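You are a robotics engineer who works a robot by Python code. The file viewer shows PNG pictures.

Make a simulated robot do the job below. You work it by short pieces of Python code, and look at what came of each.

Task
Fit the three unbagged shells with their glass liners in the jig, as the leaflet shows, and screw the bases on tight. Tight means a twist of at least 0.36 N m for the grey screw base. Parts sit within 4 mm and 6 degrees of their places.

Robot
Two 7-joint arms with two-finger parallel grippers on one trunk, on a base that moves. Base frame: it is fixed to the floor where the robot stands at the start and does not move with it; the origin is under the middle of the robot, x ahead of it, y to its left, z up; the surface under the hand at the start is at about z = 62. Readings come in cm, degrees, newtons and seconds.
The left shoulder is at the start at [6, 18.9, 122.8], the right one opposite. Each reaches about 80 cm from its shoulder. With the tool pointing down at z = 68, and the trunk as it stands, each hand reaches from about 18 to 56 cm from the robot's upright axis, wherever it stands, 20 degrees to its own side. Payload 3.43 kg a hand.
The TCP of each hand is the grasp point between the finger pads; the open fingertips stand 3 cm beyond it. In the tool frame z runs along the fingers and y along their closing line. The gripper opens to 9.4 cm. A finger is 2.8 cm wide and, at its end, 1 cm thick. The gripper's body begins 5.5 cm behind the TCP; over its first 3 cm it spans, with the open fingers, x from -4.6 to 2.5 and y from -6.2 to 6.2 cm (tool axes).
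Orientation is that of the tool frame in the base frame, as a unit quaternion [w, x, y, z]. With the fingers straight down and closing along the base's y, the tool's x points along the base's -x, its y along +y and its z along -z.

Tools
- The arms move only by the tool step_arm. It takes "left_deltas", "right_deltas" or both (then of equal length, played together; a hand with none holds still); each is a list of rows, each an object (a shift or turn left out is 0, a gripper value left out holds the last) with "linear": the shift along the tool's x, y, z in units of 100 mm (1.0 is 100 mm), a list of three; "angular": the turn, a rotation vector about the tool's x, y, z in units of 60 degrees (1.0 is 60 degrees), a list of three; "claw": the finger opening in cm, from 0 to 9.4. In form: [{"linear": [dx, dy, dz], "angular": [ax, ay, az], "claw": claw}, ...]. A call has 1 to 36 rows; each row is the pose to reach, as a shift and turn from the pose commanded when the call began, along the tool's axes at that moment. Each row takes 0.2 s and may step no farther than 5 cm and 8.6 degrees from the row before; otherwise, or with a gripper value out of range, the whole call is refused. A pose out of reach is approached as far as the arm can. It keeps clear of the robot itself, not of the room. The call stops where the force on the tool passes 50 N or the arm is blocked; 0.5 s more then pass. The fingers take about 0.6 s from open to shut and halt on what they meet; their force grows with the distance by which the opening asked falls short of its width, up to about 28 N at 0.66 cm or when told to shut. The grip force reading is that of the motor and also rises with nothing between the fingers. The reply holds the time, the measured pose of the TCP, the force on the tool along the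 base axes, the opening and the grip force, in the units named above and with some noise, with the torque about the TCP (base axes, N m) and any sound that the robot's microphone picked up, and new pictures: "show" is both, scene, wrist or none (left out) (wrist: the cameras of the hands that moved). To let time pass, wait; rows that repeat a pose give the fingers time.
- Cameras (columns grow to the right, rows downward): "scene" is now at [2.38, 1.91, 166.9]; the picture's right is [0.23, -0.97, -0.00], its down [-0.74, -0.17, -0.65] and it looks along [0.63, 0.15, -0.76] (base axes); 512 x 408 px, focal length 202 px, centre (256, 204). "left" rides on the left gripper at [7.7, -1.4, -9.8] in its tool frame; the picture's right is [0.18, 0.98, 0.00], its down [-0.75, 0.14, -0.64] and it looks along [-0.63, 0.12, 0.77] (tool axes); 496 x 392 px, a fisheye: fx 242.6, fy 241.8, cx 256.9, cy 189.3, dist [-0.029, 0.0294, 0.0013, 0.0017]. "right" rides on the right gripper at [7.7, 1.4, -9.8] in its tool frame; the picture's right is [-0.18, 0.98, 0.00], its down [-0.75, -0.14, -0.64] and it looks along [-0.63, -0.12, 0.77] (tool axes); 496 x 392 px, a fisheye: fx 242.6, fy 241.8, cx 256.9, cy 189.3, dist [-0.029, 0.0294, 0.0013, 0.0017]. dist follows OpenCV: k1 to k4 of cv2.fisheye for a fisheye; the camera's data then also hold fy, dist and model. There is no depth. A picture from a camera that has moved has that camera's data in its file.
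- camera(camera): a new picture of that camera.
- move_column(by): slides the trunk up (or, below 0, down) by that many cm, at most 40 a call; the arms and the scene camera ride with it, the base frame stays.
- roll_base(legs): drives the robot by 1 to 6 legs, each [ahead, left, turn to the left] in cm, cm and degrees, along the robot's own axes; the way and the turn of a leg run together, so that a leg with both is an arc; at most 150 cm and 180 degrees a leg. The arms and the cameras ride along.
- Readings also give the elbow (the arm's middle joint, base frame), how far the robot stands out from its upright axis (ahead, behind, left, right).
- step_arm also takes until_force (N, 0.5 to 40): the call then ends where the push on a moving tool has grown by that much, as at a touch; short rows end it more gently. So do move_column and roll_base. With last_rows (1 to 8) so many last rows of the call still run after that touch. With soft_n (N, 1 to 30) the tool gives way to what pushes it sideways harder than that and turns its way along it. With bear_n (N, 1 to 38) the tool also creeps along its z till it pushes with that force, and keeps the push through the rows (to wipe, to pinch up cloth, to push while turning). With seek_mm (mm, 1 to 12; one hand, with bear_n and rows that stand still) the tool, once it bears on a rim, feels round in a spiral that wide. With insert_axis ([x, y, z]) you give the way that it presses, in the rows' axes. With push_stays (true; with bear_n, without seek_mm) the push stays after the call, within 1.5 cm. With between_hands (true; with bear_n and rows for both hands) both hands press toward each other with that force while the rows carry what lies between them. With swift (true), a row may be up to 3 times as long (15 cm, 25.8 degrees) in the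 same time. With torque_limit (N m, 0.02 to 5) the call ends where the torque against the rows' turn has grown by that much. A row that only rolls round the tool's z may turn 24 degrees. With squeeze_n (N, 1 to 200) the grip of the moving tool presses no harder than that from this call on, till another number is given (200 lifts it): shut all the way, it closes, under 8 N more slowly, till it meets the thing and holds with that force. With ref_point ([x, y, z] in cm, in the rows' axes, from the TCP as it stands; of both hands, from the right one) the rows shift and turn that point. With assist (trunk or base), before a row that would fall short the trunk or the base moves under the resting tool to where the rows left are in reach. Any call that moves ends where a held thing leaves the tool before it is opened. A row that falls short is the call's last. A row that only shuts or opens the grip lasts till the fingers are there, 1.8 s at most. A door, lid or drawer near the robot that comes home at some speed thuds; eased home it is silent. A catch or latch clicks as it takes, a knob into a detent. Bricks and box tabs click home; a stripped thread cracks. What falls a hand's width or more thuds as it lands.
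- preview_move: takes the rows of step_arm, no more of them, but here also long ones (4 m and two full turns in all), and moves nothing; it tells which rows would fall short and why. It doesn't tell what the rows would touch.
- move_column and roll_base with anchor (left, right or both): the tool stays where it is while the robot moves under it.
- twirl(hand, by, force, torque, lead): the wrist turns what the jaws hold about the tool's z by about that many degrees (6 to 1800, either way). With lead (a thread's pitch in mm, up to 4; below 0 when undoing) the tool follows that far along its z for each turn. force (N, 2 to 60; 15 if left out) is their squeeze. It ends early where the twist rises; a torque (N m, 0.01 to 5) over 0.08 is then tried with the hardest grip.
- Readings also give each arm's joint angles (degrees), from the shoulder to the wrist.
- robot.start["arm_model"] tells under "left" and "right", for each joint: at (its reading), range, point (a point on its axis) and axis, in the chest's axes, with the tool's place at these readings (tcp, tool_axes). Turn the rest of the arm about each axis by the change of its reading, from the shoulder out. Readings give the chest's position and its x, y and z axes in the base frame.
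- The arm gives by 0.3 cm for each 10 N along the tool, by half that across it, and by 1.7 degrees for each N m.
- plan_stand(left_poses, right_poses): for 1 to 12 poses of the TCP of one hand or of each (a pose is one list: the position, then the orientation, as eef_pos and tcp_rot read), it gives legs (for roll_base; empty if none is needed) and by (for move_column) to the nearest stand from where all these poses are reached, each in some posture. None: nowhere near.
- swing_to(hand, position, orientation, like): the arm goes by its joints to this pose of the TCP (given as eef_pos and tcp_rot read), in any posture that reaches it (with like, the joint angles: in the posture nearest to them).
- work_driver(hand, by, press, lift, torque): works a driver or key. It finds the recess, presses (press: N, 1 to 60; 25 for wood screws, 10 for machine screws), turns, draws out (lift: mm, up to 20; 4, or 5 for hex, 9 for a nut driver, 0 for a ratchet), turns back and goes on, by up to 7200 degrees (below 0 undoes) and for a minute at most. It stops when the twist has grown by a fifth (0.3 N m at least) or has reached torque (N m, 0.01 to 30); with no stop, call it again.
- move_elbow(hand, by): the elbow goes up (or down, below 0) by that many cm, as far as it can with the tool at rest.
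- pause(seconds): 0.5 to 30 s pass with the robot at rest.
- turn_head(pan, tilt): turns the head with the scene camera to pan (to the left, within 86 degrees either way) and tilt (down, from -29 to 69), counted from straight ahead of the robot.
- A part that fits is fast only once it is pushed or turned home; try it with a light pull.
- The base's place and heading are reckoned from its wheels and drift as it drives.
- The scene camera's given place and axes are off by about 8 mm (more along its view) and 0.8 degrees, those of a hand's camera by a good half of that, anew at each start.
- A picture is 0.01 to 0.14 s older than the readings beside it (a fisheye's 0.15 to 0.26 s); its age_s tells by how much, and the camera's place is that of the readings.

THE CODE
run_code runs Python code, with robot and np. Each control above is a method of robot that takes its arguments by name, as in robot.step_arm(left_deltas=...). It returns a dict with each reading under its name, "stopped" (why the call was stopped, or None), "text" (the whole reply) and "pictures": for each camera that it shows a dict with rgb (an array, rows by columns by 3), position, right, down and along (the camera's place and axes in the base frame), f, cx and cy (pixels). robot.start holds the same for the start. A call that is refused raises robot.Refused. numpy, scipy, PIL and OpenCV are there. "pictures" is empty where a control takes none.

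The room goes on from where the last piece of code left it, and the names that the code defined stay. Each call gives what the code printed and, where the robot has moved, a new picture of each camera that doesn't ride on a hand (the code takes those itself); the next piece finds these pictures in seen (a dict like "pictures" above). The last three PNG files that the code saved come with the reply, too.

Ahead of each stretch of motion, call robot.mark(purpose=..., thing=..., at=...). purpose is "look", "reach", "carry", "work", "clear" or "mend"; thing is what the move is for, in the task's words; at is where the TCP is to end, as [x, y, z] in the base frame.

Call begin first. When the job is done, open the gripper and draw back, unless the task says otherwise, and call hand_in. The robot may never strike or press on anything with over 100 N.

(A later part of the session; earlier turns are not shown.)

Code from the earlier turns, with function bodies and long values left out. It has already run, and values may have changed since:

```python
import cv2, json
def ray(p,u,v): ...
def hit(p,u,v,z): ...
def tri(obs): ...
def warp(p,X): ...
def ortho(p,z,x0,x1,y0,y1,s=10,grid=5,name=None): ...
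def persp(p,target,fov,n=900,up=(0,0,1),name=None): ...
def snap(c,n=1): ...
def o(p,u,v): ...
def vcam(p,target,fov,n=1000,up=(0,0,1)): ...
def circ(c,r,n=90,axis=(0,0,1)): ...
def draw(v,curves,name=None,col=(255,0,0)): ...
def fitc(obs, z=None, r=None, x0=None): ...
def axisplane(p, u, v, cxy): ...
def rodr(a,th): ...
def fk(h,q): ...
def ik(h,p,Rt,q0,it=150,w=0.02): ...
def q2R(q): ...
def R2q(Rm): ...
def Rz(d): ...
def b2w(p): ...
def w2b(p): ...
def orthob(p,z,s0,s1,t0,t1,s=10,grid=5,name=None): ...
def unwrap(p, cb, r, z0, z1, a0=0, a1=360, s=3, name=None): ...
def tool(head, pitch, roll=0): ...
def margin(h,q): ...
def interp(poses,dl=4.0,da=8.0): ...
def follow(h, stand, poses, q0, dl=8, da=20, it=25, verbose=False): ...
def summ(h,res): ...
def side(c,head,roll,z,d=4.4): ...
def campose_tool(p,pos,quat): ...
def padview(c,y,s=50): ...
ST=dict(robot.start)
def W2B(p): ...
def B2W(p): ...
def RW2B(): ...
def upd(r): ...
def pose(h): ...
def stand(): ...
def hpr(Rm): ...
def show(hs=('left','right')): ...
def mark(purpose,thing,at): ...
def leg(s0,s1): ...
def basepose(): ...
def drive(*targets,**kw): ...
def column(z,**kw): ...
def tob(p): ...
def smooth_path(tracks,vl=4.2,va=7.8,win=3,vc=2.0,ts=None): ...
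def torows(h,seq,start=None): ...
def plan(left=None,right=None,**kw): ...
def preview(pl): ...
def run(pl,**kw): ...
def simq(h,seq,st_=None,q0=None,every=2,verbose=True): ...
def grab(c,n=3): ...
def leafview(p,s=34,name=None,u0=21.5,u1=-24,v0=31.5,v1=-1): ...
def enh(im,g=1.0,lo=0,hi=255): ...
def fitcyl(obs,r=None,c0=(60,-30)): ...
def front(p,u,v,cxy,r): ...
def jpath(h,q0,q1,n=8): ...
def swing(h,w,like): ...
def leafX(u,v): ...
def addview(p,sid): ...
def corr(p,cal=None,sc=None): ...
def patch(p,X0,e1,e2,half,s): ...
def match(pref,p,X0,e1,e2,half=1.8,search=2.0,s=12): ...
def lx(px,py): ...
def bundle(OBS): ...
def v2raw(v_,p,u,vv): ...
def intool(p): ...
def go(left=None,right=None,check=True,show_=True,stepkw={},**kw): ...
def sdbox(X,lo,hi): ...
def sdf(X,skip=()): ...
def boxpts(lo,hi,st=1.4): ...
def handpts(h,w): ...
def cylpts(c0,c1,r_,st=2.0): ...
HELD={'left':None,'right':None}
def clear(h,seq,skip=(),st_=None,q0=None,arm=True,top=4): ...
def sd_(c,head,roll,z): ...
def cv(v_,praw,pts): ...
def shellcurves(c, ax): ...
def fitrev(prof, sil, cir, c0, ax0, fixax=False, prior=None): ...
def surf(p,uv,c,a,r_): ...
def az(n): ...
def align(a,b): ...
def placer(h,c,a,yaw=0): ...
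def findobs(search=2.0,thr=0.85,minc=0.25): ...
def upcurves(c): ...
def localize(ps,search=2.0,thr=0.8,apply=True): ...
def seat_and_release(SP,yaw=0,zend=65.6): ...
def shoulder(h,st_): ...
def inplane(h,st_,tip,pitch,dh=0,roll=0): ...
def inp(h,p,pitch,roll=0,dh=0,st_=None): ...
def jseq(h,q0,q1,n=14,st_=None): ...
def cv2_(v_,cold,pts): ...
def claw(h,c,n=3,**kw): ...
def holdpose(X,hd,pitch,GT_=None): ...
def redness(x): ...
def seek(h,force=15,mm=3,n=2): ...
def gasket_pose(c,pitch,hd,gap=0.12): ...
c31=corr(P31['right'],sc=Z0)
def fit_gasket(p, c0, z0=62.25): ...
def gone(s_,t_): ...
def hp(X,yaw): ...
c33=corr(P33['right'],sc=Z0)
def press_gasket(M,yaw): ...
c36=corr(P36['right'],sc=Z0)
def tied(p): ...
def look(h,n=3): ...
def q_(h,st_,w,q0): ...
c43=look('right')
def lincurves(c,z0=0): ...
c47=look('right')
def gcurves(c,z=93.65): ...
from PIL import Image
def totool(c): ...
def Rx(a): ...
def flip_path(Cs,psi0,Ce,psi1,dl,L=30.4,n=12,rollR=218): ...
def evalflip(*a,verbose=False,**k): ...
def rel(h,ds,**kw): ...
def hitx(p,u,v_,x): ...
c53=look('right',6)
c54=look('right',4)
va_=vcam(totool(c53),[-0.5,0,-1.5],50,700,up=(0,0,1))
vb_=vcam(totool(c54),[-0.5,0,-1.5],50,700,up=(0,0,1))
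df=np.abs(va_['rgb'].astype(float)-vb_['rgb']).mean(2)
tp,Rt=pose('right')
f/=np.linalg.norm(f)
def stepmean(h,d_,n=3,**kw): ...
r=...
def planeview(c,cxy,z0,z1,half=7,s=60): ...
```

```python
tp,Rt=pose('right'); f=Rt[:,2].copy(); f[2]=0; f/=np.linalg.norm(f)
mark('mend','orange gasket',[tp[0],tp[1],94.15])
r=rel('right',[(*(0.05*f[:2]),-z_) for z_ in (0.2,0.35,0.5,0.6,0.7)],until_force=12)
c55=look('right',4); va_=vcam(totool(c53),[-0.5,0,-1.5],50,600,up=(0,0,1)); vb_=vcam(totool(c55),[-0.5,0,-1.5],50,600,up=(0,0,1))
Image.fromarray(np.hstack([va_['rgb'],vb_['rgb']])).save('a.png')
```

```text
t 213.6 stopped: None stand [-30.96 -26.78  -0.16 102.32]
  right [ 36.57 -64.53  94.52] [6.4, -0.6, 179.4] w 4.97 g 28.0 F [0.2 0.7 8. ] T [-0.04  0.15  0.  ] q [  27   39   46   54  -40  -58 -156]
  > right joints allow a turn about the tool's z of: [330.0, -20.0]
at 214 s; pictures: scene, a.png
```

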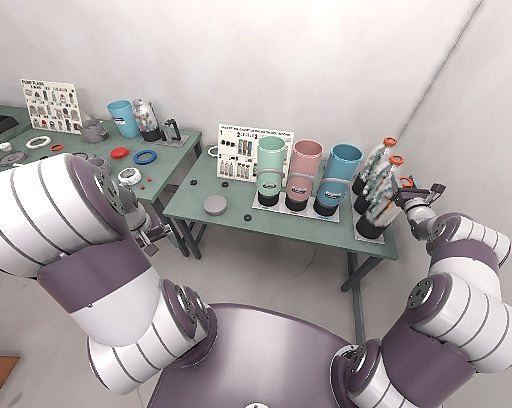

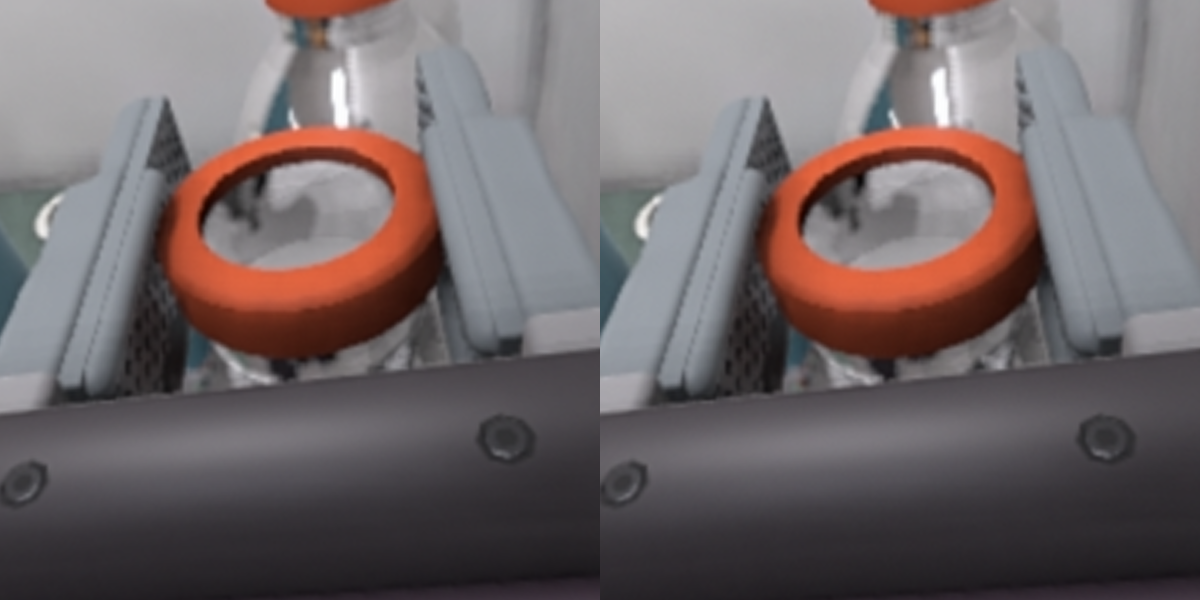

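```python
r=seek('right',15,1.5)
c55=look('right',4); vb_=vcam(totool(c55),[-0.5,0,-1.5],50,600,up=(0,0,1))
Image.fromarray(np.hstack([va_['rgb'],vb_['rgb']])).save('a.png')
```

```text
t 230.2 stopped: None stand [-30.98 -26.78  -0.16 102.32]
  right [ 36.75 -64.45  94.34] [6.5, -0.7, 179.2] w 4.97 g 27.5 F [-0.2  0.5  9.2] T [ 0.06  0.16 -0.05] q [  27   39   47   53  -41  -58 -155]
  > right joints allow a turn about the tool's z of: [330.0, -20.0] / the right tool went since the first touch: [0.09, 0.04, 0.0]
at 230 s; pictures: scene, a.png
```

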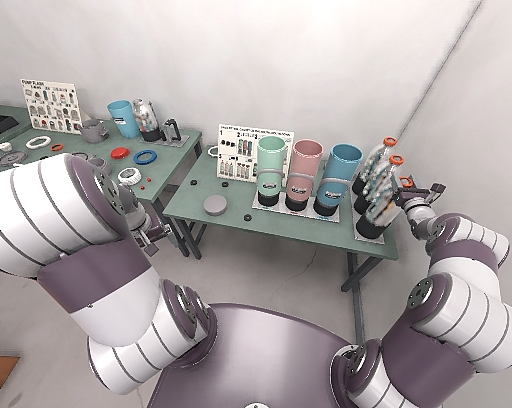

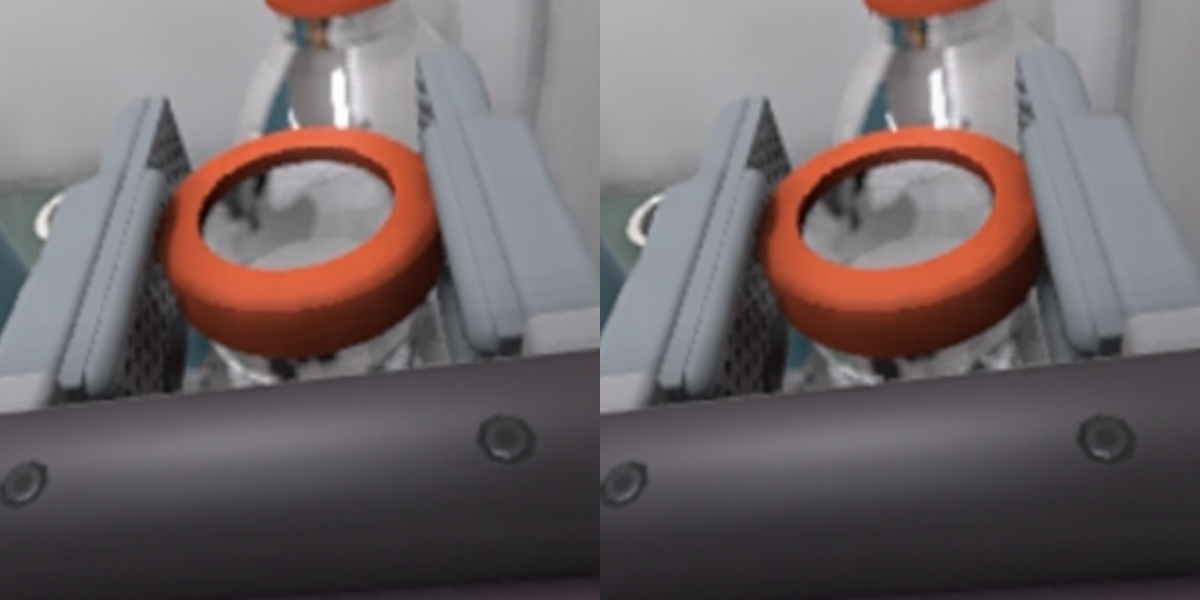

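```python
r=rel('right',[(0,0,-z_) for z_ in (0.15,0.3,0.45,0.6)],until_force=9)
```

```text
t 231.1 stopped: None stand [-31.2  -26.71  -0.16 102.31]
  right [ 36.7  -64.45  94.34] [6.3, -0.9, 179.4] w 4.98 g 28.3 F [ 0.6  0.4 17.3] T [-0.07  0.25  0.03] q [  27   40   47   53  -40  -58 -156]
  > right joints allow a turn about the tool's z of: [330.0, -20.0]
at 231 s; pictures: scene
```

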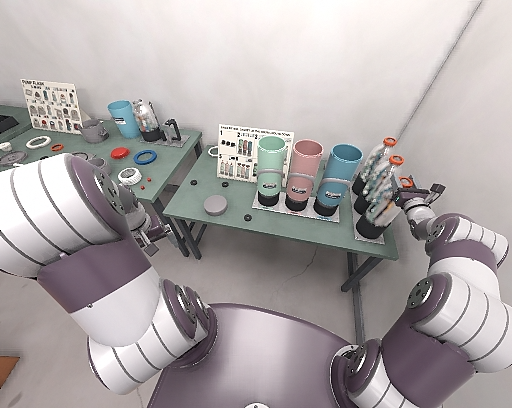

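```python
r=rel('right',[(0,0,z_) for z_ in (0.7,1.4,1.9,2.2,2.2,2.2)]); print(ST['right_mean force'])
c55=look('right',4); vb_=vcam(totool(c55),[-0.5,0,-1.5],50,600,up=(0,0,1))
Image.fromarray(np.hstack([va_['rgb'],vb_['rgb']])).save('a.png')
```

```text
t 232.4 stopped: None stand [-31.01 -26.87  -0.16 102.29]
  right [ 36.57 -64.48  95.43] [6.2, -0.6, 179.8] w 4.97 g 28.0 F [ 0.2  0.1 -0.6] T [-0.01  0.01  0.  ] q [  27   37   47   54  -41  -57 -154]
  > right joints allow a turn about the tool's z of: [330.0, -20.0]
[-0.3, 0.29, 0.13]
at 232 s; pictures: scene, a.png
```

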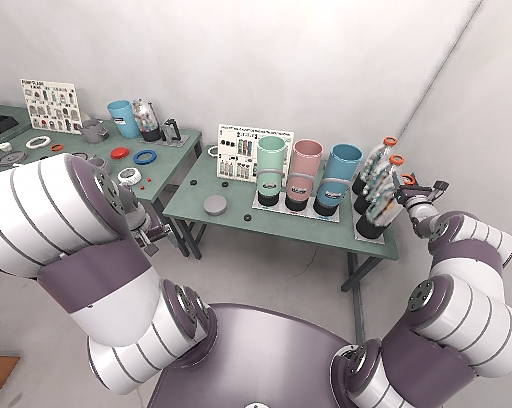

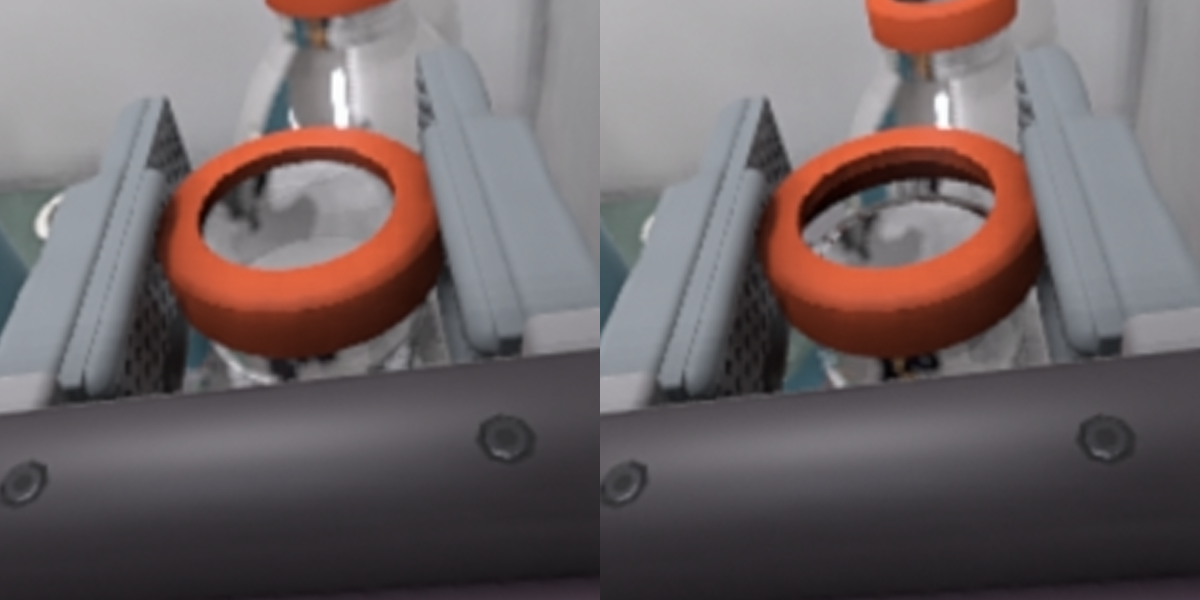

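```python
r=rel('right',[(0,0,-z_) for z_ in (0.35,0.65,0.9,1.15,1.4,1.65,1.85)],until_force=5)
print('snap' in r['text'])
```

```text
t 234.3 stopped: stopped in row 7 (right hand): the force on the tool changed by as much as was asked; the commanded pose now lies on the row's line, as far along as the tool got stand [-31.02 -26.87  -0.16 102.28]
  right [ 36.61 -64.62  94.28] [6.1, -0.7, 179.5] w 4.98 g 28.1 F [0.3 0.5 0.8] T [ 0.01 -0.06 -0.01] q [  27   39   47   53  -40  -58 -156]
  > right joints allow a turn about the tool's z of: [330.0, -20.0] / heard: snap / stopped in row 7 (right hand): the force on the tool changed by as much as was asked; the commanded pose now lies on the row's line, as far along as the tool got
True
at 234 s; pictures: scene
```

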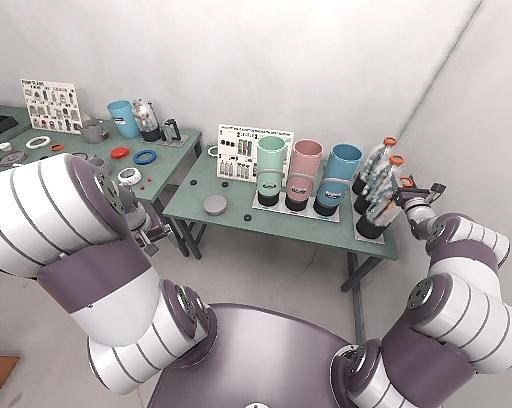

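```python
tp,Rt=pose('right'); f=Rt[:,2].copy(); f[2]=0; f/=np.linalg.norm(f)
mark('reach','glass liner',tp-2.55*f+[0,0,-4.2])
D=lambda b,z_: tuple(-b*f+[0,0,-z_])
r=rel('right',[(*D(0,0),6.2),(*D(0.1,0),7.8),(*D(0.8,0.2),9.4),(*D(1.8,0.9),9.4),(*D(2.45,1.9),9.4),(*D(2.55,2.8),9.4),(*D(2.55,3.2),9.4)])
c56=look('right',4); v=vcam(c56,[36.4,-64.6,90.5],70,900); 
cg_=np.array([36.38,-64.6,93.85])
draw(v,[circ(cg_,2.56),circ([*cg_[:2],92.6],2.2),circ([*cg_[:2],88.7],4.7)],'a.png')
```

```text
t 236.4 stopped: None stand [-31.01 -26.88  -0.16 102.29]
  right [ 34.09 -64.79  91.18] [6.0, -0.4, 179.5] w 9.39 g 0.1 F [-0.8  0.1 -0.7] T [-0.01  0.01 -0.02] q [  28   39   51   55  -40  -62 -159]
  > right joints allow a turn about the tool's z of: [330.0, -20.0]
at 236 s; pictures: scene, a.png
```

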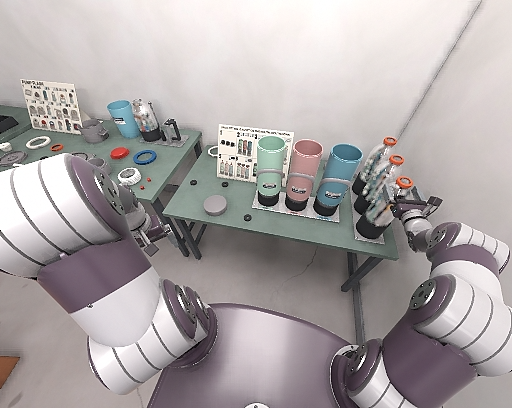

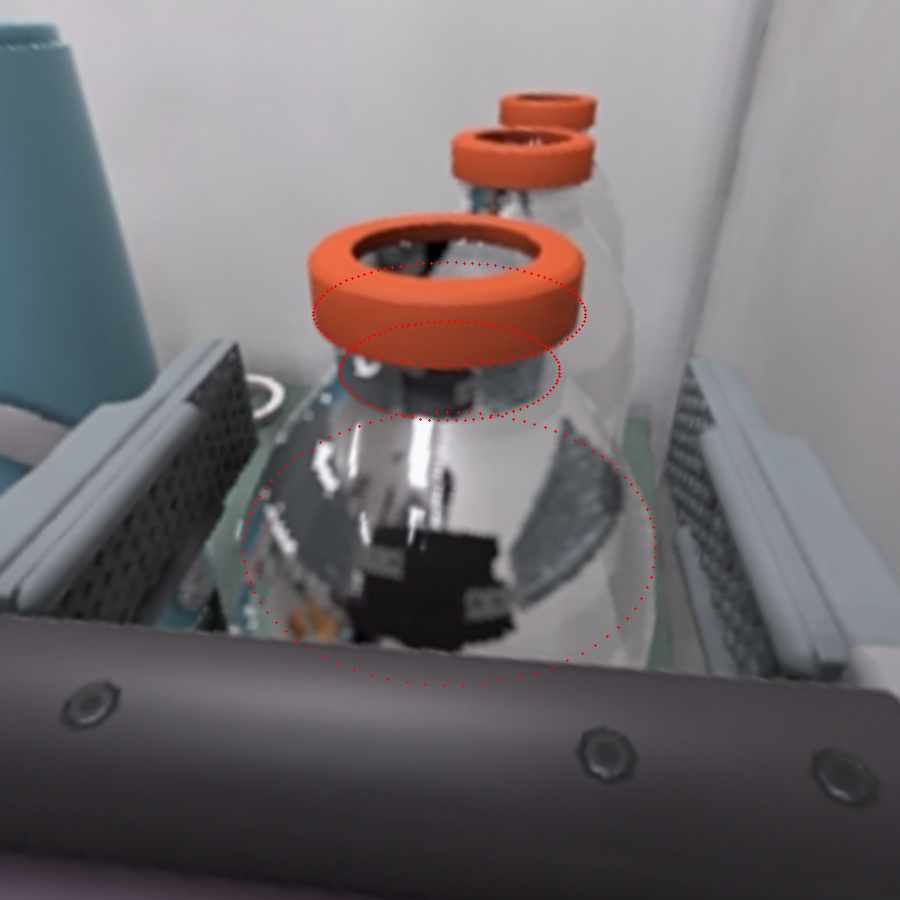

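```python
r=rel('right',[(0,0,-z_) for z_ in np.arange(0.3,2.5,0.25)],until_force=3.5)
r=claw('right',7.5,3); print(ST['right_mean force'])
c57=look('right',4); v=vcam(c57,[36.4,-64.6,90.0],70,900); 
draw(v,[circ(cg_,2.56),circ([*cg_[:2],88.7],4.7)],'a.png')
```

```text
t 238.0 stopped: stopped in row 6 (right hand): the force on the tool changed by as much as was asked; the commanded pose now lies on the row's line, as far along as the tool got stand [-31.03 -26.86  -0.16 102.28]
  right [ 34.08 -64.74  90.16] [6.1, -0.5, 179.5] w 9.39 g 0.2 F [-0.5  0.9  1.7] T [0.01 0.01 0.01] q [  29   40   52   54  -40  -63 -159]
  > right joints allow a turn about the tool's z of: [330.0, -10.0] / stopped in row 6 (right hand): the force on the tool changed by as much as was asked; the commanded pose now lies on the row's line, as far along as the tool got
t 239.1 stopped: None stand [-31.04 -26.86  -0.17 102.29]
  right [ 34.03 -64.73  90.43] [6.2, -0.6, 179.6] w 9.26 g 26.9 F [ 1.  -0.5  2.1] T [ 0.06 -0.06 -0.04] q [  28   40   52   54  -40  -63 -159]
  > right joints allow a turn about the tool's z of: [330.0, -10.0]
[0.22, 0.3, 2.15]
at 239 s; pictures: scene, a.png
```

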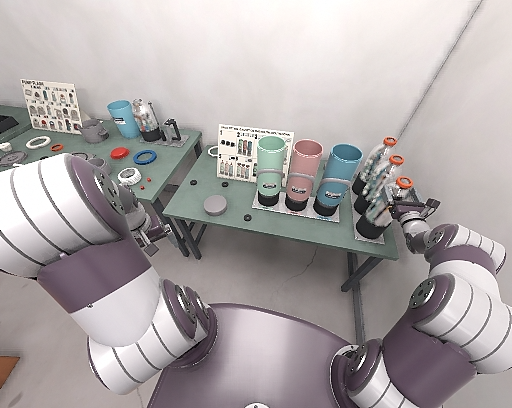

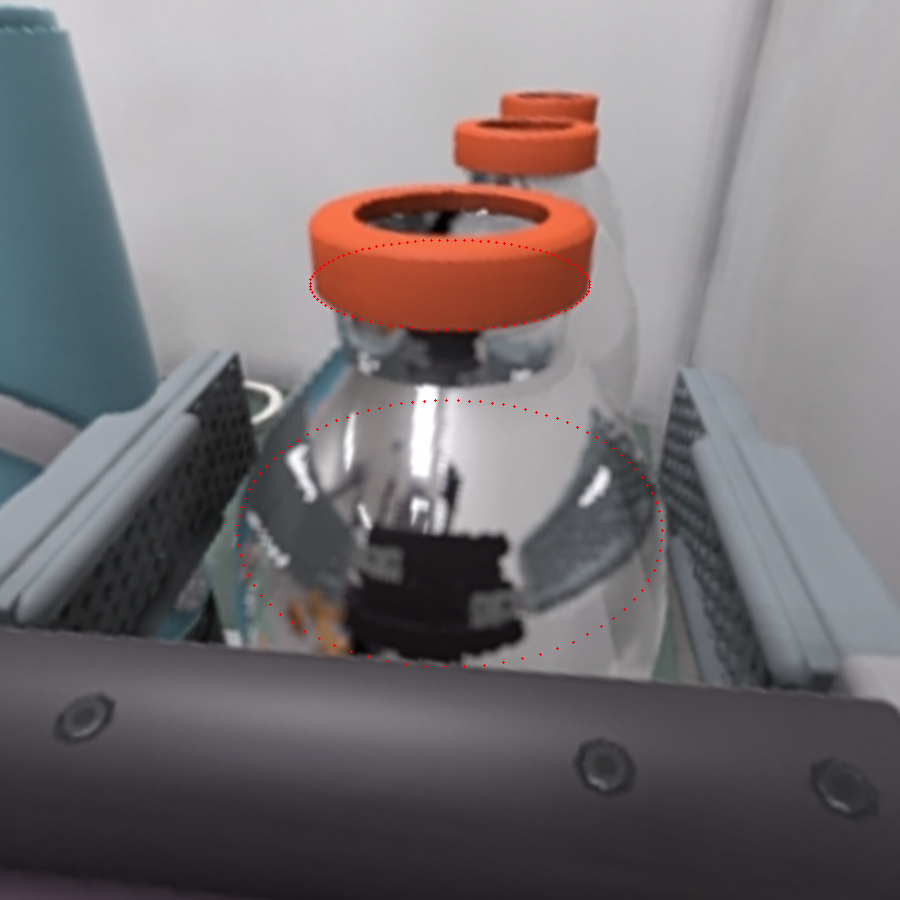

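```python
mark('carry','glass liner',pose('right')[0]+[0,0,39])
r=rel('right',[(0,0,z_) for z_ in (0.3,0.6,0.9,0.9,0.9)]); print(ST['right_mean force'])
ca=look('right',4)
for i in range(2):
    r=upd(robot.pause(seconds=1.5)); print(r['right_mean force'],r['right_width'],r['right_grasp_force'],r['right_torque'],pose('right')[0].round(2))
cb=look('right',4)
va_=vcam(totool(c57),[0,0,2],60,600,up=(1,0,0)); vb_=vcam(totool(cb),[0,0,2],60,600,up=(1,0,0))
Image.fromarray(np.hstack([va_['rgb'],vb_['rgb']])).save('a.png')
def gasket_in_tool(c):
    v_=vcam(totool(c),[4,0,2.3],50,600,up=(1,0,0)); x=v_['rgb'].astype(float); m=((x[...,0]-x[...,1])/(x[...,0]+x[...,1]+20)>0.15)
    col=m[:,270:330].mean(1); lo=np.where(col>0.5)[0].max(); return lo
print([gasket_in_tool(c_) for c_ in (c57,ca,cb)])
```

```text
t 240.2 stopped: None stand [-31.05 -26.87  -0.17 102.29]
  right [ 34.08 -64.76  91.22] [6.3, -0.4, 179.8] w 8.36 g 23.3 F [ 0.1 -0.   1.3] T [ 0.03 -0.02  0.02] q [  29   39   51   55  -40  -62 -158]
  > right joints allow a turn about the tool's z of: [330.0, -10.0]
[-0.37, 0.15, 1.59]
[-0.29, 0.03, 2.51] 8.36 22.7 [0.02, -0.02, 0.02] [ 34.08 -64.75  91.22]
[-0.59, 0.31, 2.62] 8.36 22.6 [0.03, -0.04, 0.0] [ 34.08 -64.75  91.22]
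[np.int64(385), np.int64(430), np.int64(433)]
at 243 s; pictures: scene, a.png
```

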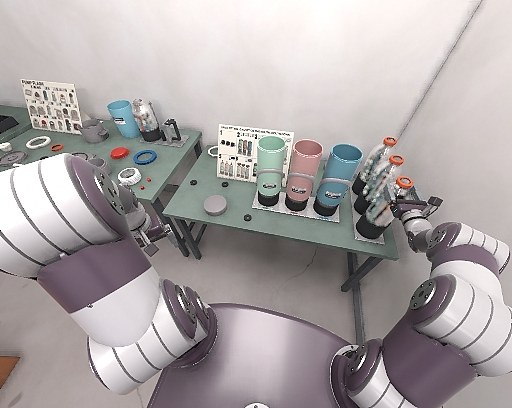

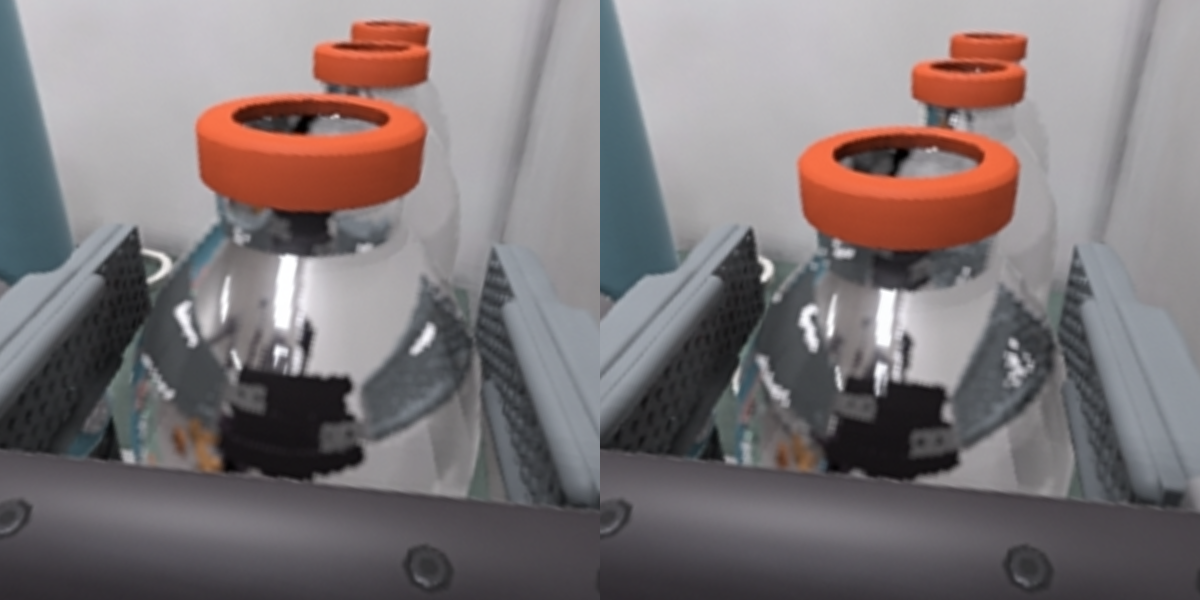

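```python
def hz(c,head,roll,d=1.9,pitch=0):
    Rm=tool(head,pitch,roll); return (np.array(c,float)-d*Rm[:,2],Rm)
L1c=np.array([36.4,-64.6])
PARK=np.array([27.3,-55.5])
for hd in (6,15,22):
    W=[hz([*L1c,97.2],6,180),hz([30.5,-61.5,96.5],9,180),hz([26.5,-57,88],hd,180),hz([26.8,-55.5,70],hd,180),hz([*PARK,63.8],hd,180)]
    pl=plan(right=W)
    HELD['right']=None
    clear('right',pl['right'][3:],top=5); print(len(pl['right']), preview(pl) if False else robot.preview_move(right_deltas=torows('right',pl['right']))['text'][:300])
```

```text
right clearance [(-0.9, 'hand', 'liner1', 1), (0.2, 'hand', 'table', 11), (2.4, 'hand', 'rack1', 11), (6.8, 'wrist', 'table', 11), (7.4, 'arm', 'wallR', 0)]
   ik err 1.75 min margin 0 min|J6| 62 end q [  22   84   60   21  -29  -77 -172]
15 every row is in reach
right clearance [(-1.1, 'hand', 'liner1', 1), (0.2, 'hand', 'table', 11), (1.9, 'hand', 'rack1', 11), (6.4, 'wrist', 'table', 11), (7.2, 'arm', 'wallR', 0)]
   ik err 0.0 min margin 2 min|J6| 62 end q [  27   88   51   25  -43  -78 -169]
15 every row is in reach
right clearance [(-1.2, 'hand', 'liner1', 1), (0.2, 'hand', 'table', 11), (1.6, 'hand', 'rack1', 11), (5.8, 'wrist', 'table', 11), (7.1, 'arm', 'wallR', 0)]
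   ik err 0.0 min margin 6 min|J6| 62 end q [  30   91   46   23  -53  -78 -164]
15 every row is in reach
at 243 s; pictures: scene
```

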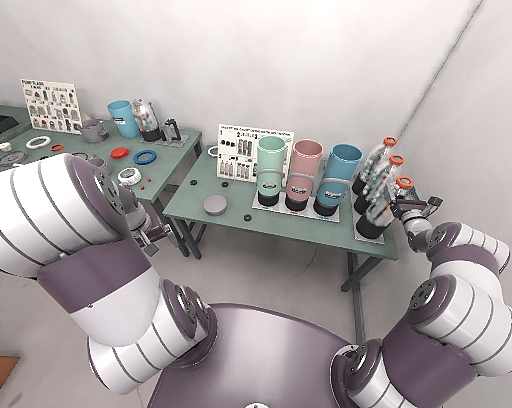

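```python
g=hz([*L1c,95.35],6,180)
mark('mend','orange gasket',g[0])
p0=pose('right')[0]
r=go(right=[(p0+[0,0,0.8],g[1],8.6),(g[0]-[0,0,1.2],g[1],7.2),(*g,6.2),(*g,5.6)],vl=2.0,win=2)
r=claw('right',3.5,2)
r=rel('right',[(0,0,0.15),(0.1,0,0.3),(0.2,0,0.45),(0.2,0,0.6),(0.2,0,0.6),(0.2,0,0.6)]); print(ST['right_mean force'])
c58=look('right',4); v=vcam(c58,[36.4,-64.6,94.0],45,800); draw(v,[],'a.png')
```

```text
t 244.5 stopped: None stand [-31.02 -26.87  -0.16 102.29]
  right [ 34.53 -64.78  95.3 ] [5.9, 0.3, 179.9] w 5.58 g 0.0 F [ 0.7  0.4 -0.4] T [-0.03 -0.04  0.01] q [  28   33   50   58  -41  -58 -155]
  > right joints allow a turn about the tool's z of: [330.0, -20.0]
t 245.4 stopped: None stand [-31.02 -26.87  -0.16 102.29]
  right [ 34.54 -64.83  95.28] [5.9, 0.3, 180.0] w 5.02 g 28.0 F [-0.  -0.3  1.2] T [ 0.03  0.02 -0.02] q [  28   33   50   58  -41  -58 -155]
  > right joints allow a turn about the tool's z of: [330.0, -20.0]
t 246.7 stopped: None stand [-30.88 -26.8   -0.16 102.3 ]
  right [ 34.66 -64.72  95.59] [5.9, 0.4, 179.9] w 5.02 g 28.0 F [ 0.4 -0.4 -4.6] T [-0.03  0.07  0.01] q [  28   32   50   58  -42  -58 -155]
  > right joints allow a turn about the tool's z of: [330.0, -20.0]
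[-0.11, -0.31, -4.24]
at 247 s; pictures: scene, a.png
```

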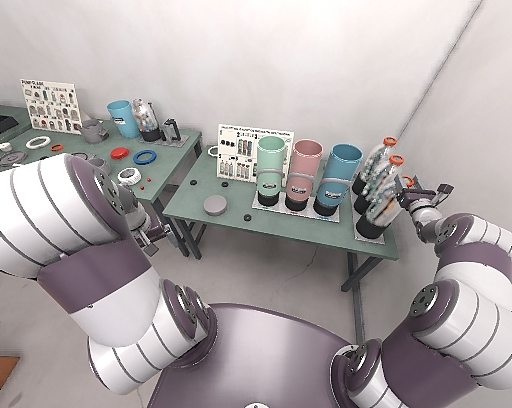

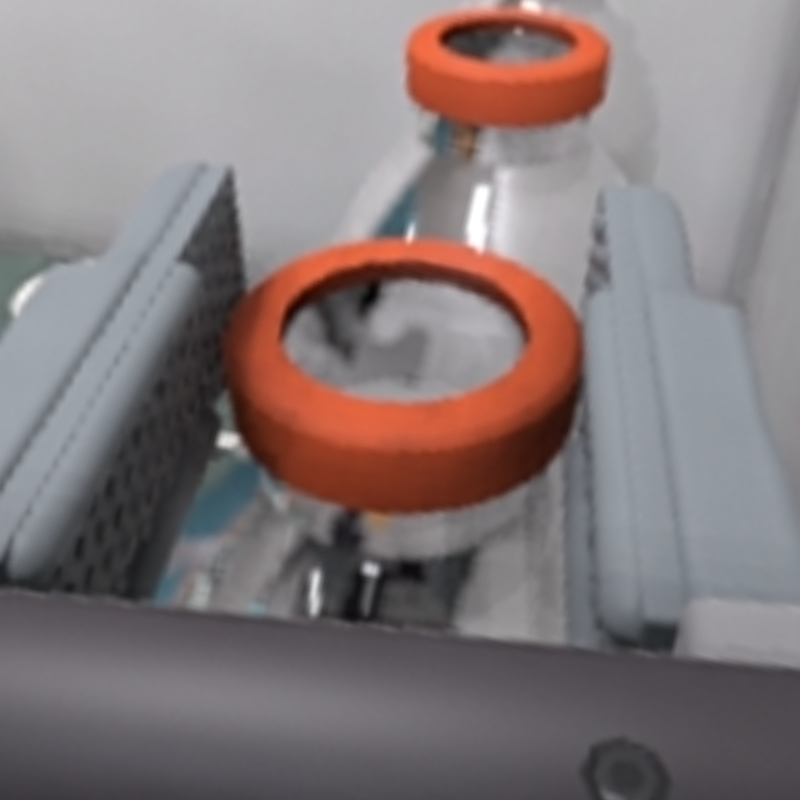

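```python
for i in range(3):
    r,hd_=stepmean('right',[0,0,0.2],n=4)
    if hd_: break
c59=look('right',4); v=vcam(c59,[36.4,-64.6,94.0],45,800); draw(v,[],'a.png')
```

```text
[ 34.73 -64.8   95.98] Fm [ 0.19  0.17 -4.09] T [ 0.05  0.09 -0.02] 5.02 [] None
[ 34.66 -64.74  96.17] Fm [-0.02  0.14 -4.3 ] T [ 0.02  0.12 -0.01] 5.02 [] None
[ 34.71 -64.92  96.41] Fm [-0.11  0.51 -3.88] T [-0.02  0.08  0.02] 5.02 [] None
at 249 s; pictures: scene, a.png
```

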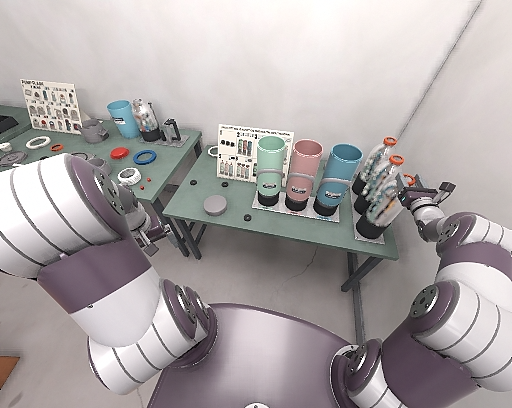

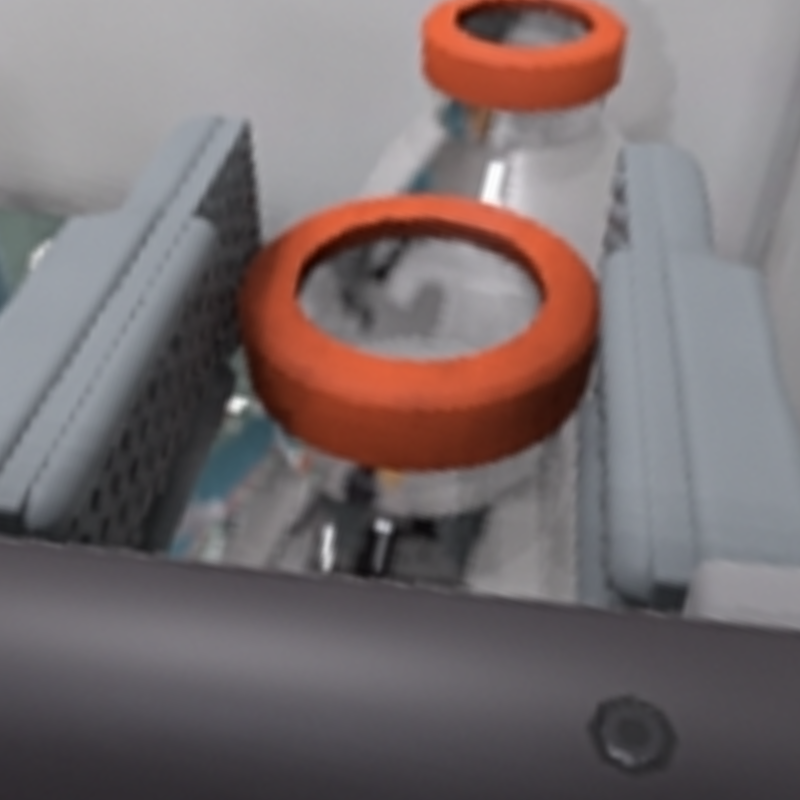

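```python
rs=[robot.camera(camera='right') for i in range(5)]
for r in rs: print({k_:r.get(k_) for k_ in ('clock','right_wrist_force','right_torque','right_eef_pos')})
print(rs[0].keys())
```

```text
{'clock': None, 'right_wrist_force': None, 'right_torque': None, 'right_eef_pos': None}
{'clock': None, 'right_wrist_force': None, 'right_torque': None, 'right_eef_pos': None}
{'clock': None, 'right_wrist_force': None, 'right_torque': None, 'right_eef_pos': None}
{'clock': None, 'right_wrist_force': None, 'right_torque': None, 'right_eef_pos': None}
{'clock': None, 'right_wrist_force': None, 'right_torque': None, 'right_eef_pos': None}
dict_keys(['stopped', 'text', 'taken', 'pictures'])
at 249 s; pictures: none, as the robot has not moved
```

```python
tp,Rt=pose('right'); f=Rt[:,2].copy(); f[2]=0; f/=np.linalg.norm(f); lat=np.array([-f[1],f[0],0])
for i in range(8):
    r,hd_=stepmean('right',0.07*lat,n=2)
    T_=RW2B()@np.array(r['right_torque'])
    if hd_ or abs(T_@f)>0.2: break
```

```text
[ 34.56 -64.66  96.43] Fm [-0.42  0.29 -5.3 ] T [-0.04  0.07 -0.01] 5.02 [] None
[ 34.57 -64.65  96.41] Fm [-0.41  0.07 -3.7 ] T [-0.03  0.07  0.01] 5.02 [] None
[ 34.76 -64.66  96.34] Fm [-0.12  0.49 -4.7 ] T [ 0.04  0.07 -0.01] 5.02 [] None
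[ 34.7  -64.52  96.63] Fm [ 0.08 -1.34 -0.3 ] T [ 0.03 -0.05  0.  ] 5.02 ['heard: pop'] None
at 252 s; pictures: scene
```

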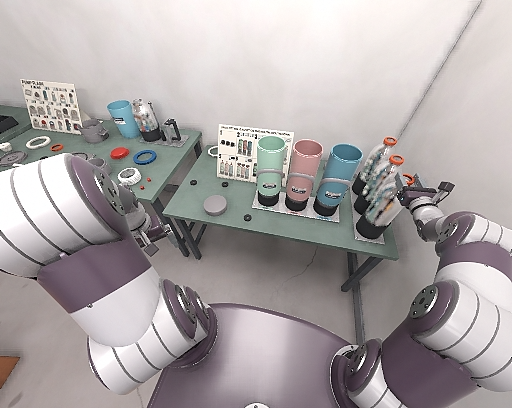

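```python
hd=18
W=[hz([*L1c+[-0.3,0],98.0],6,180),hz([30.5,-61.5,97.5],9,180),hz([26.2,-57,89],hd,180),hz([26.8,-55.5,71],hd,180),hz([*PARK,65.6],hd,180)]
mark('mend','orange gasket',hz([*PARK,63.8],hd,180)[0])
r=go(right=W,vl=[1.5,3.5,4.2,4.2,3])
c60=look('right',4); draw(vcam(c60,[28.5,-55.5,62.2],80,900),[circ([*PARK,62.2],2.56),np.array([[23,t_,62.2] for t_ in np.arange(-70,-40,0.3)])],'a.png')
```

```text
t 255.3 stopped: None stand [-30.94 -26.83  -0.16 102.4 ]
  right [ 25.56 -56.25  65.41] [17.9, -0.3, 180.0] w 5.02 g 28.2 F [-0.2  0.8 -0.9] T [-0.01  0.    0.01] q [  28   84   50   31  -47  -80 -169]
  > right joints allow a turn about the tool's z of: [350.0, 0.0]
at 255 s; pictures: scene, a.png
```

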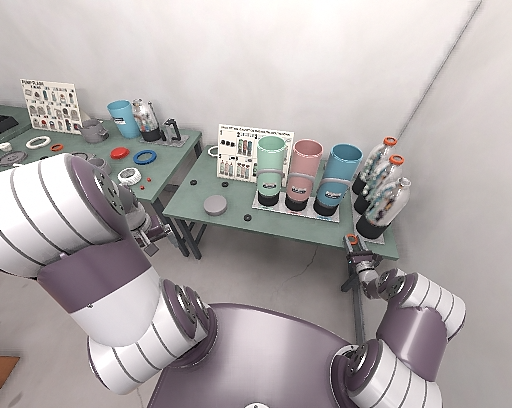

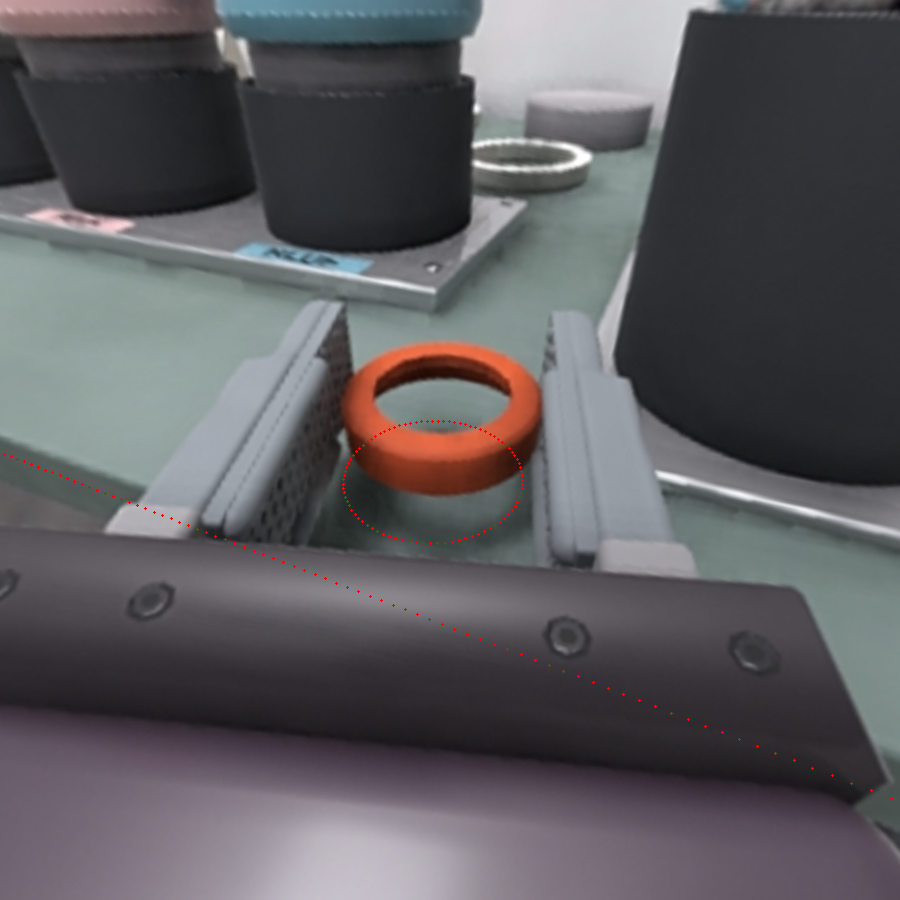

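```python
v=vcam(c60,[28.5,-55.5,62.2],80,900)
print('plate front top',[hit(v,*uv,63.0).round(1) for uv in [(660,473),(780,503),(895,535)]],'bottom',[hit(v,*uv,62.2).round(1) for uv in [(665,492),(895,550)]])
print('plate left',[hit(v,*uv,63.0).round(1) for uv in [(600,325),(635,245)]])
print('table edge',[hit(v,*uv,62.2).round(1) for uv in [(5,440),(130,487),(890,770)]])
print('jig corner',hit(v,437,292,63.0).round(1))
tp,Rt=pose('right'); print('right tip',(tp+Rt@[0,3.6,3]).round(1),(tp+Rt@[0,4.4,3]).round(1),'body corner',(tp+Rt@[0,6.2,-5.5]).round(1))
```

```text
plate front top [array([ 29. , -61.4,  63. ]), array([ 29. , -64.3,  63. ]), array([ 28.9, -66.7,  63. ])] bottom [array([ 29.2, -61.7,  62.2]), array([ 29.3, -67.2,  62.2])]
plate left [array([ 36.8, -58.2,  63. ]), array([ 46.4, -58.1,  63. ])]
table edge [array([ 23.4, -42.7,  62.2]), array([ 23.4, -48. ,  62.2]), array([ 23.5, -66.2,  62.2])]
jig corner [ 37.1 -51.2  63. ]
right tip [ 29.5 -58.8  65.4] [ 29.8 -59.5  65.4] body corner [ 22.2 -63.8  65.4]
at 255 s; pictures: none, as the robot has not moved
```

```python
PARK=np.array([27.3,-52.5])
mark('mend','orange gasket',hz([*PARK,63.8],hd,180)[0])
r=go(right=[hz([*PARK,64.9],hd,180),hz([*PARK,63.2],hd,180)],vl=[1.2,0.35],win=1,stepkw=dict(until_force=3))
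if r['stopped']:
    tp,Rt=pose('right'); PARK=(tp+1.9*Rt[:,2])[:2]; print(PARK)
    N1=hz([*L1c,94.25],6,180,2.0)
    mark('reach','glass liner',N1[0])
    W=[(tp,Rt,6.3),(tp+[0,0,2.2],Rt,6.6),(*hz([26.6,-54,70],hd,180),6.6),(*hz([26.2,-59,86],14,180),6.6),(*hz([29.5,-65.2,94.4],6,180,2.0),6.6),(*hz([32.5,-65.0,94.3],6,180,2.0),6.6)]
    pl=plan(right=W,vl=[1,1.5,4.2,4.2,4.2,2.5],win=2); clear('right',pl['right'],top=4)
    r=go(right=W,vl=[1,1.5,4.2,4.2,4.2,2.5],win=2)
    c61=look('right',4); v=vcam(c61,[36.4,-64.6,93],45,900); draw(v,[circ([*L1c,94.4],2.2),circ([*L1c,92.6],2.2)],'a.png')
```

```text
t 258.2 stopped: stopped in row 9 (right hand): the force on the tool changed by as much as was asked; the commanded pose now lies on the row's line, as far along as the tool got stand [-30.95 -26.81  -0.16 102.39]
  right [ 25.48 -52.96  63.56] [17.9, 0.2, 180.0] w 5.02 g 27.9 F [0.9 0.3 0.9] T [-0.01 -0.03  0.  ] q [  23   87   50   30  -42  -80 -171]
  > right joints allow a turn about the tool's z of: [350.0, 0.0] / stopped in row 9 (right hand): the force on the tool changed by as much as was asked; the commanded pose now lies on the row's line, as far along as the tool got
[ 27.29108372 -52.37184645]
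right clearance [(-0.9, 'hand', 'liner1', 12), (0.1, 'hand', 'table', 0), (3.3, 'hand', 'rack1', 4), (5.6, 'arm', 'wallR', 11)]
   ik err 0.0 min margin 1 min|J6| 62 end q [  31   24   65   54  -44  -62 -155]
t 261.3 stopped: None stand [-30.96 -26.83  -0.17 102.4 ]
  right [ 30.49 -65.14  94.35] [6.0, 0.2, -179.9] w 6.59 g 0.1 F [0.5 0.3 0.6] T [ 0.02 -0.02 -0.02] q [  31   26   59   60  -43  -63 -157]
  > right joints allow a turn about the tool's z of: [330.0, -20.0]
at 261 s; pictures: scene, a.png
```

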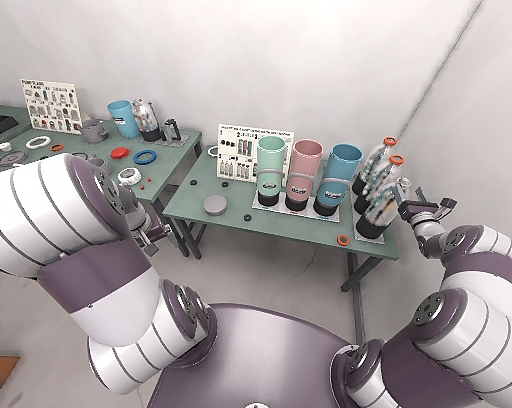

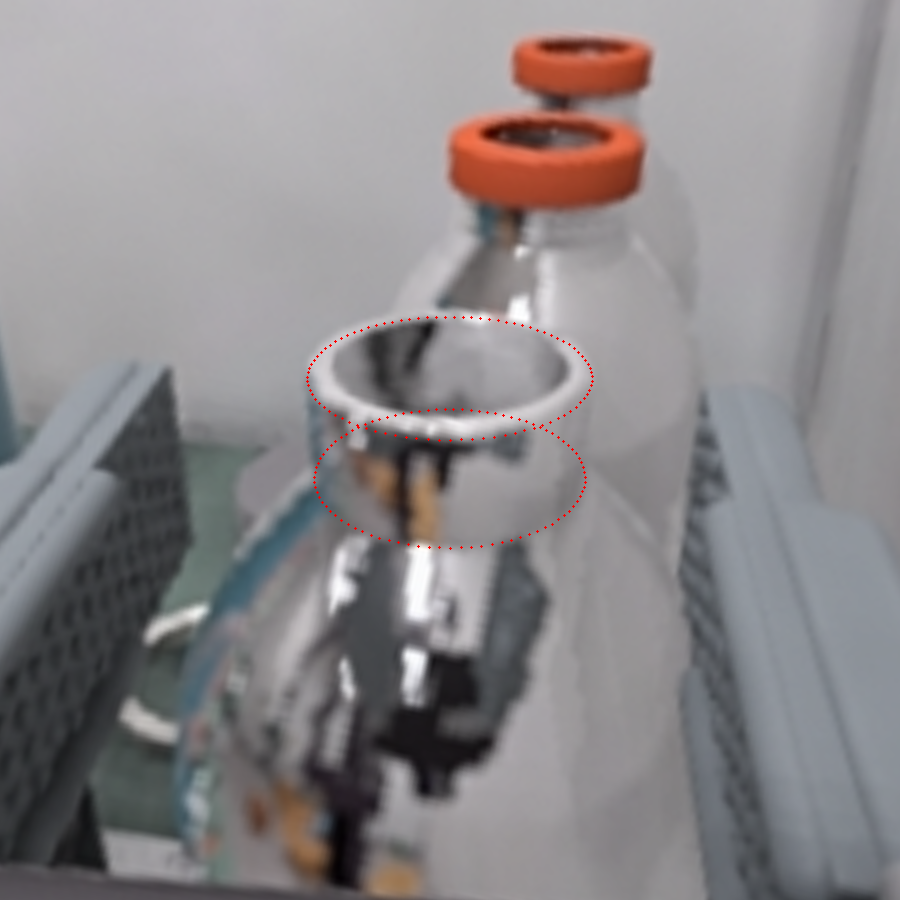

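```python
N1=hz([36.38,-64.62,94.25],6,180,2.0)
mark('reach','glass liner',N1[0])
r=go(right=[(N1[0]-1.0*N1[1][:,2],N1[1],6.0),(*N1,5.4)],vl=1.6,win=2)
r=claw('right',3.0,2)
c62=look('right',4)
mark('carry','glass liner',N1[0]+[0,0,38.5])
r=column(stand()[3]+2.0); show(['right'])
c63=look('right',4)
va_=vcam(totool(c62),[0,0,2],45,600,up=(1,0,0)); vb_=vcam(totool(c63),[0,0,2],45,600,up=(1,0,0))
Image.fromarray(np.hstack([va_['rgb'],vb_['rgb']])).save('a.png')
```

```text
t 262.9 stopped: None stand [-30.94 -26.84  -0.16 102.4 ]
  right [ 34.56 -64.79  94.28] [6.4, -0.2, 179.9] w 5.4 g 0.1 F [-0.2  0.1  0.1] T [ 0.04  0.01 -0.01] q [  28   33   54   53  -42  -59 -155]
  > right joints allow a turn about the tool's z of: [330.0, -20.0]
t 263.7 stopped: None stand [-30.91 -26.85  -0.16 102.39]
  right [ 34.57 -64.84  94.29] [6.6, -0.0, -180.0] w 4.47 g 27.9 F [-0.1  0.3  0.6] T [ 0.05 -0.01 -0.04] q [  28   33   54   53  -42  -59 -155]
  > right joints allow a turn about the tool's z of: [330.0, -20.0]
t 264.6 stopped: None stand [-30.95 -26.8   -0.16 104.31]
  right [ 34.67 -65.02  96.3 ] [6.4, -0.1, 180.0] w 4.47 g 27.8 F [ 0.3 -0.5 -4.2] T [-0.02  0.11  0.03] q [  28   34   53   55  -42  -59 -155]
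at 265 s; pictures: scene, a.png
```

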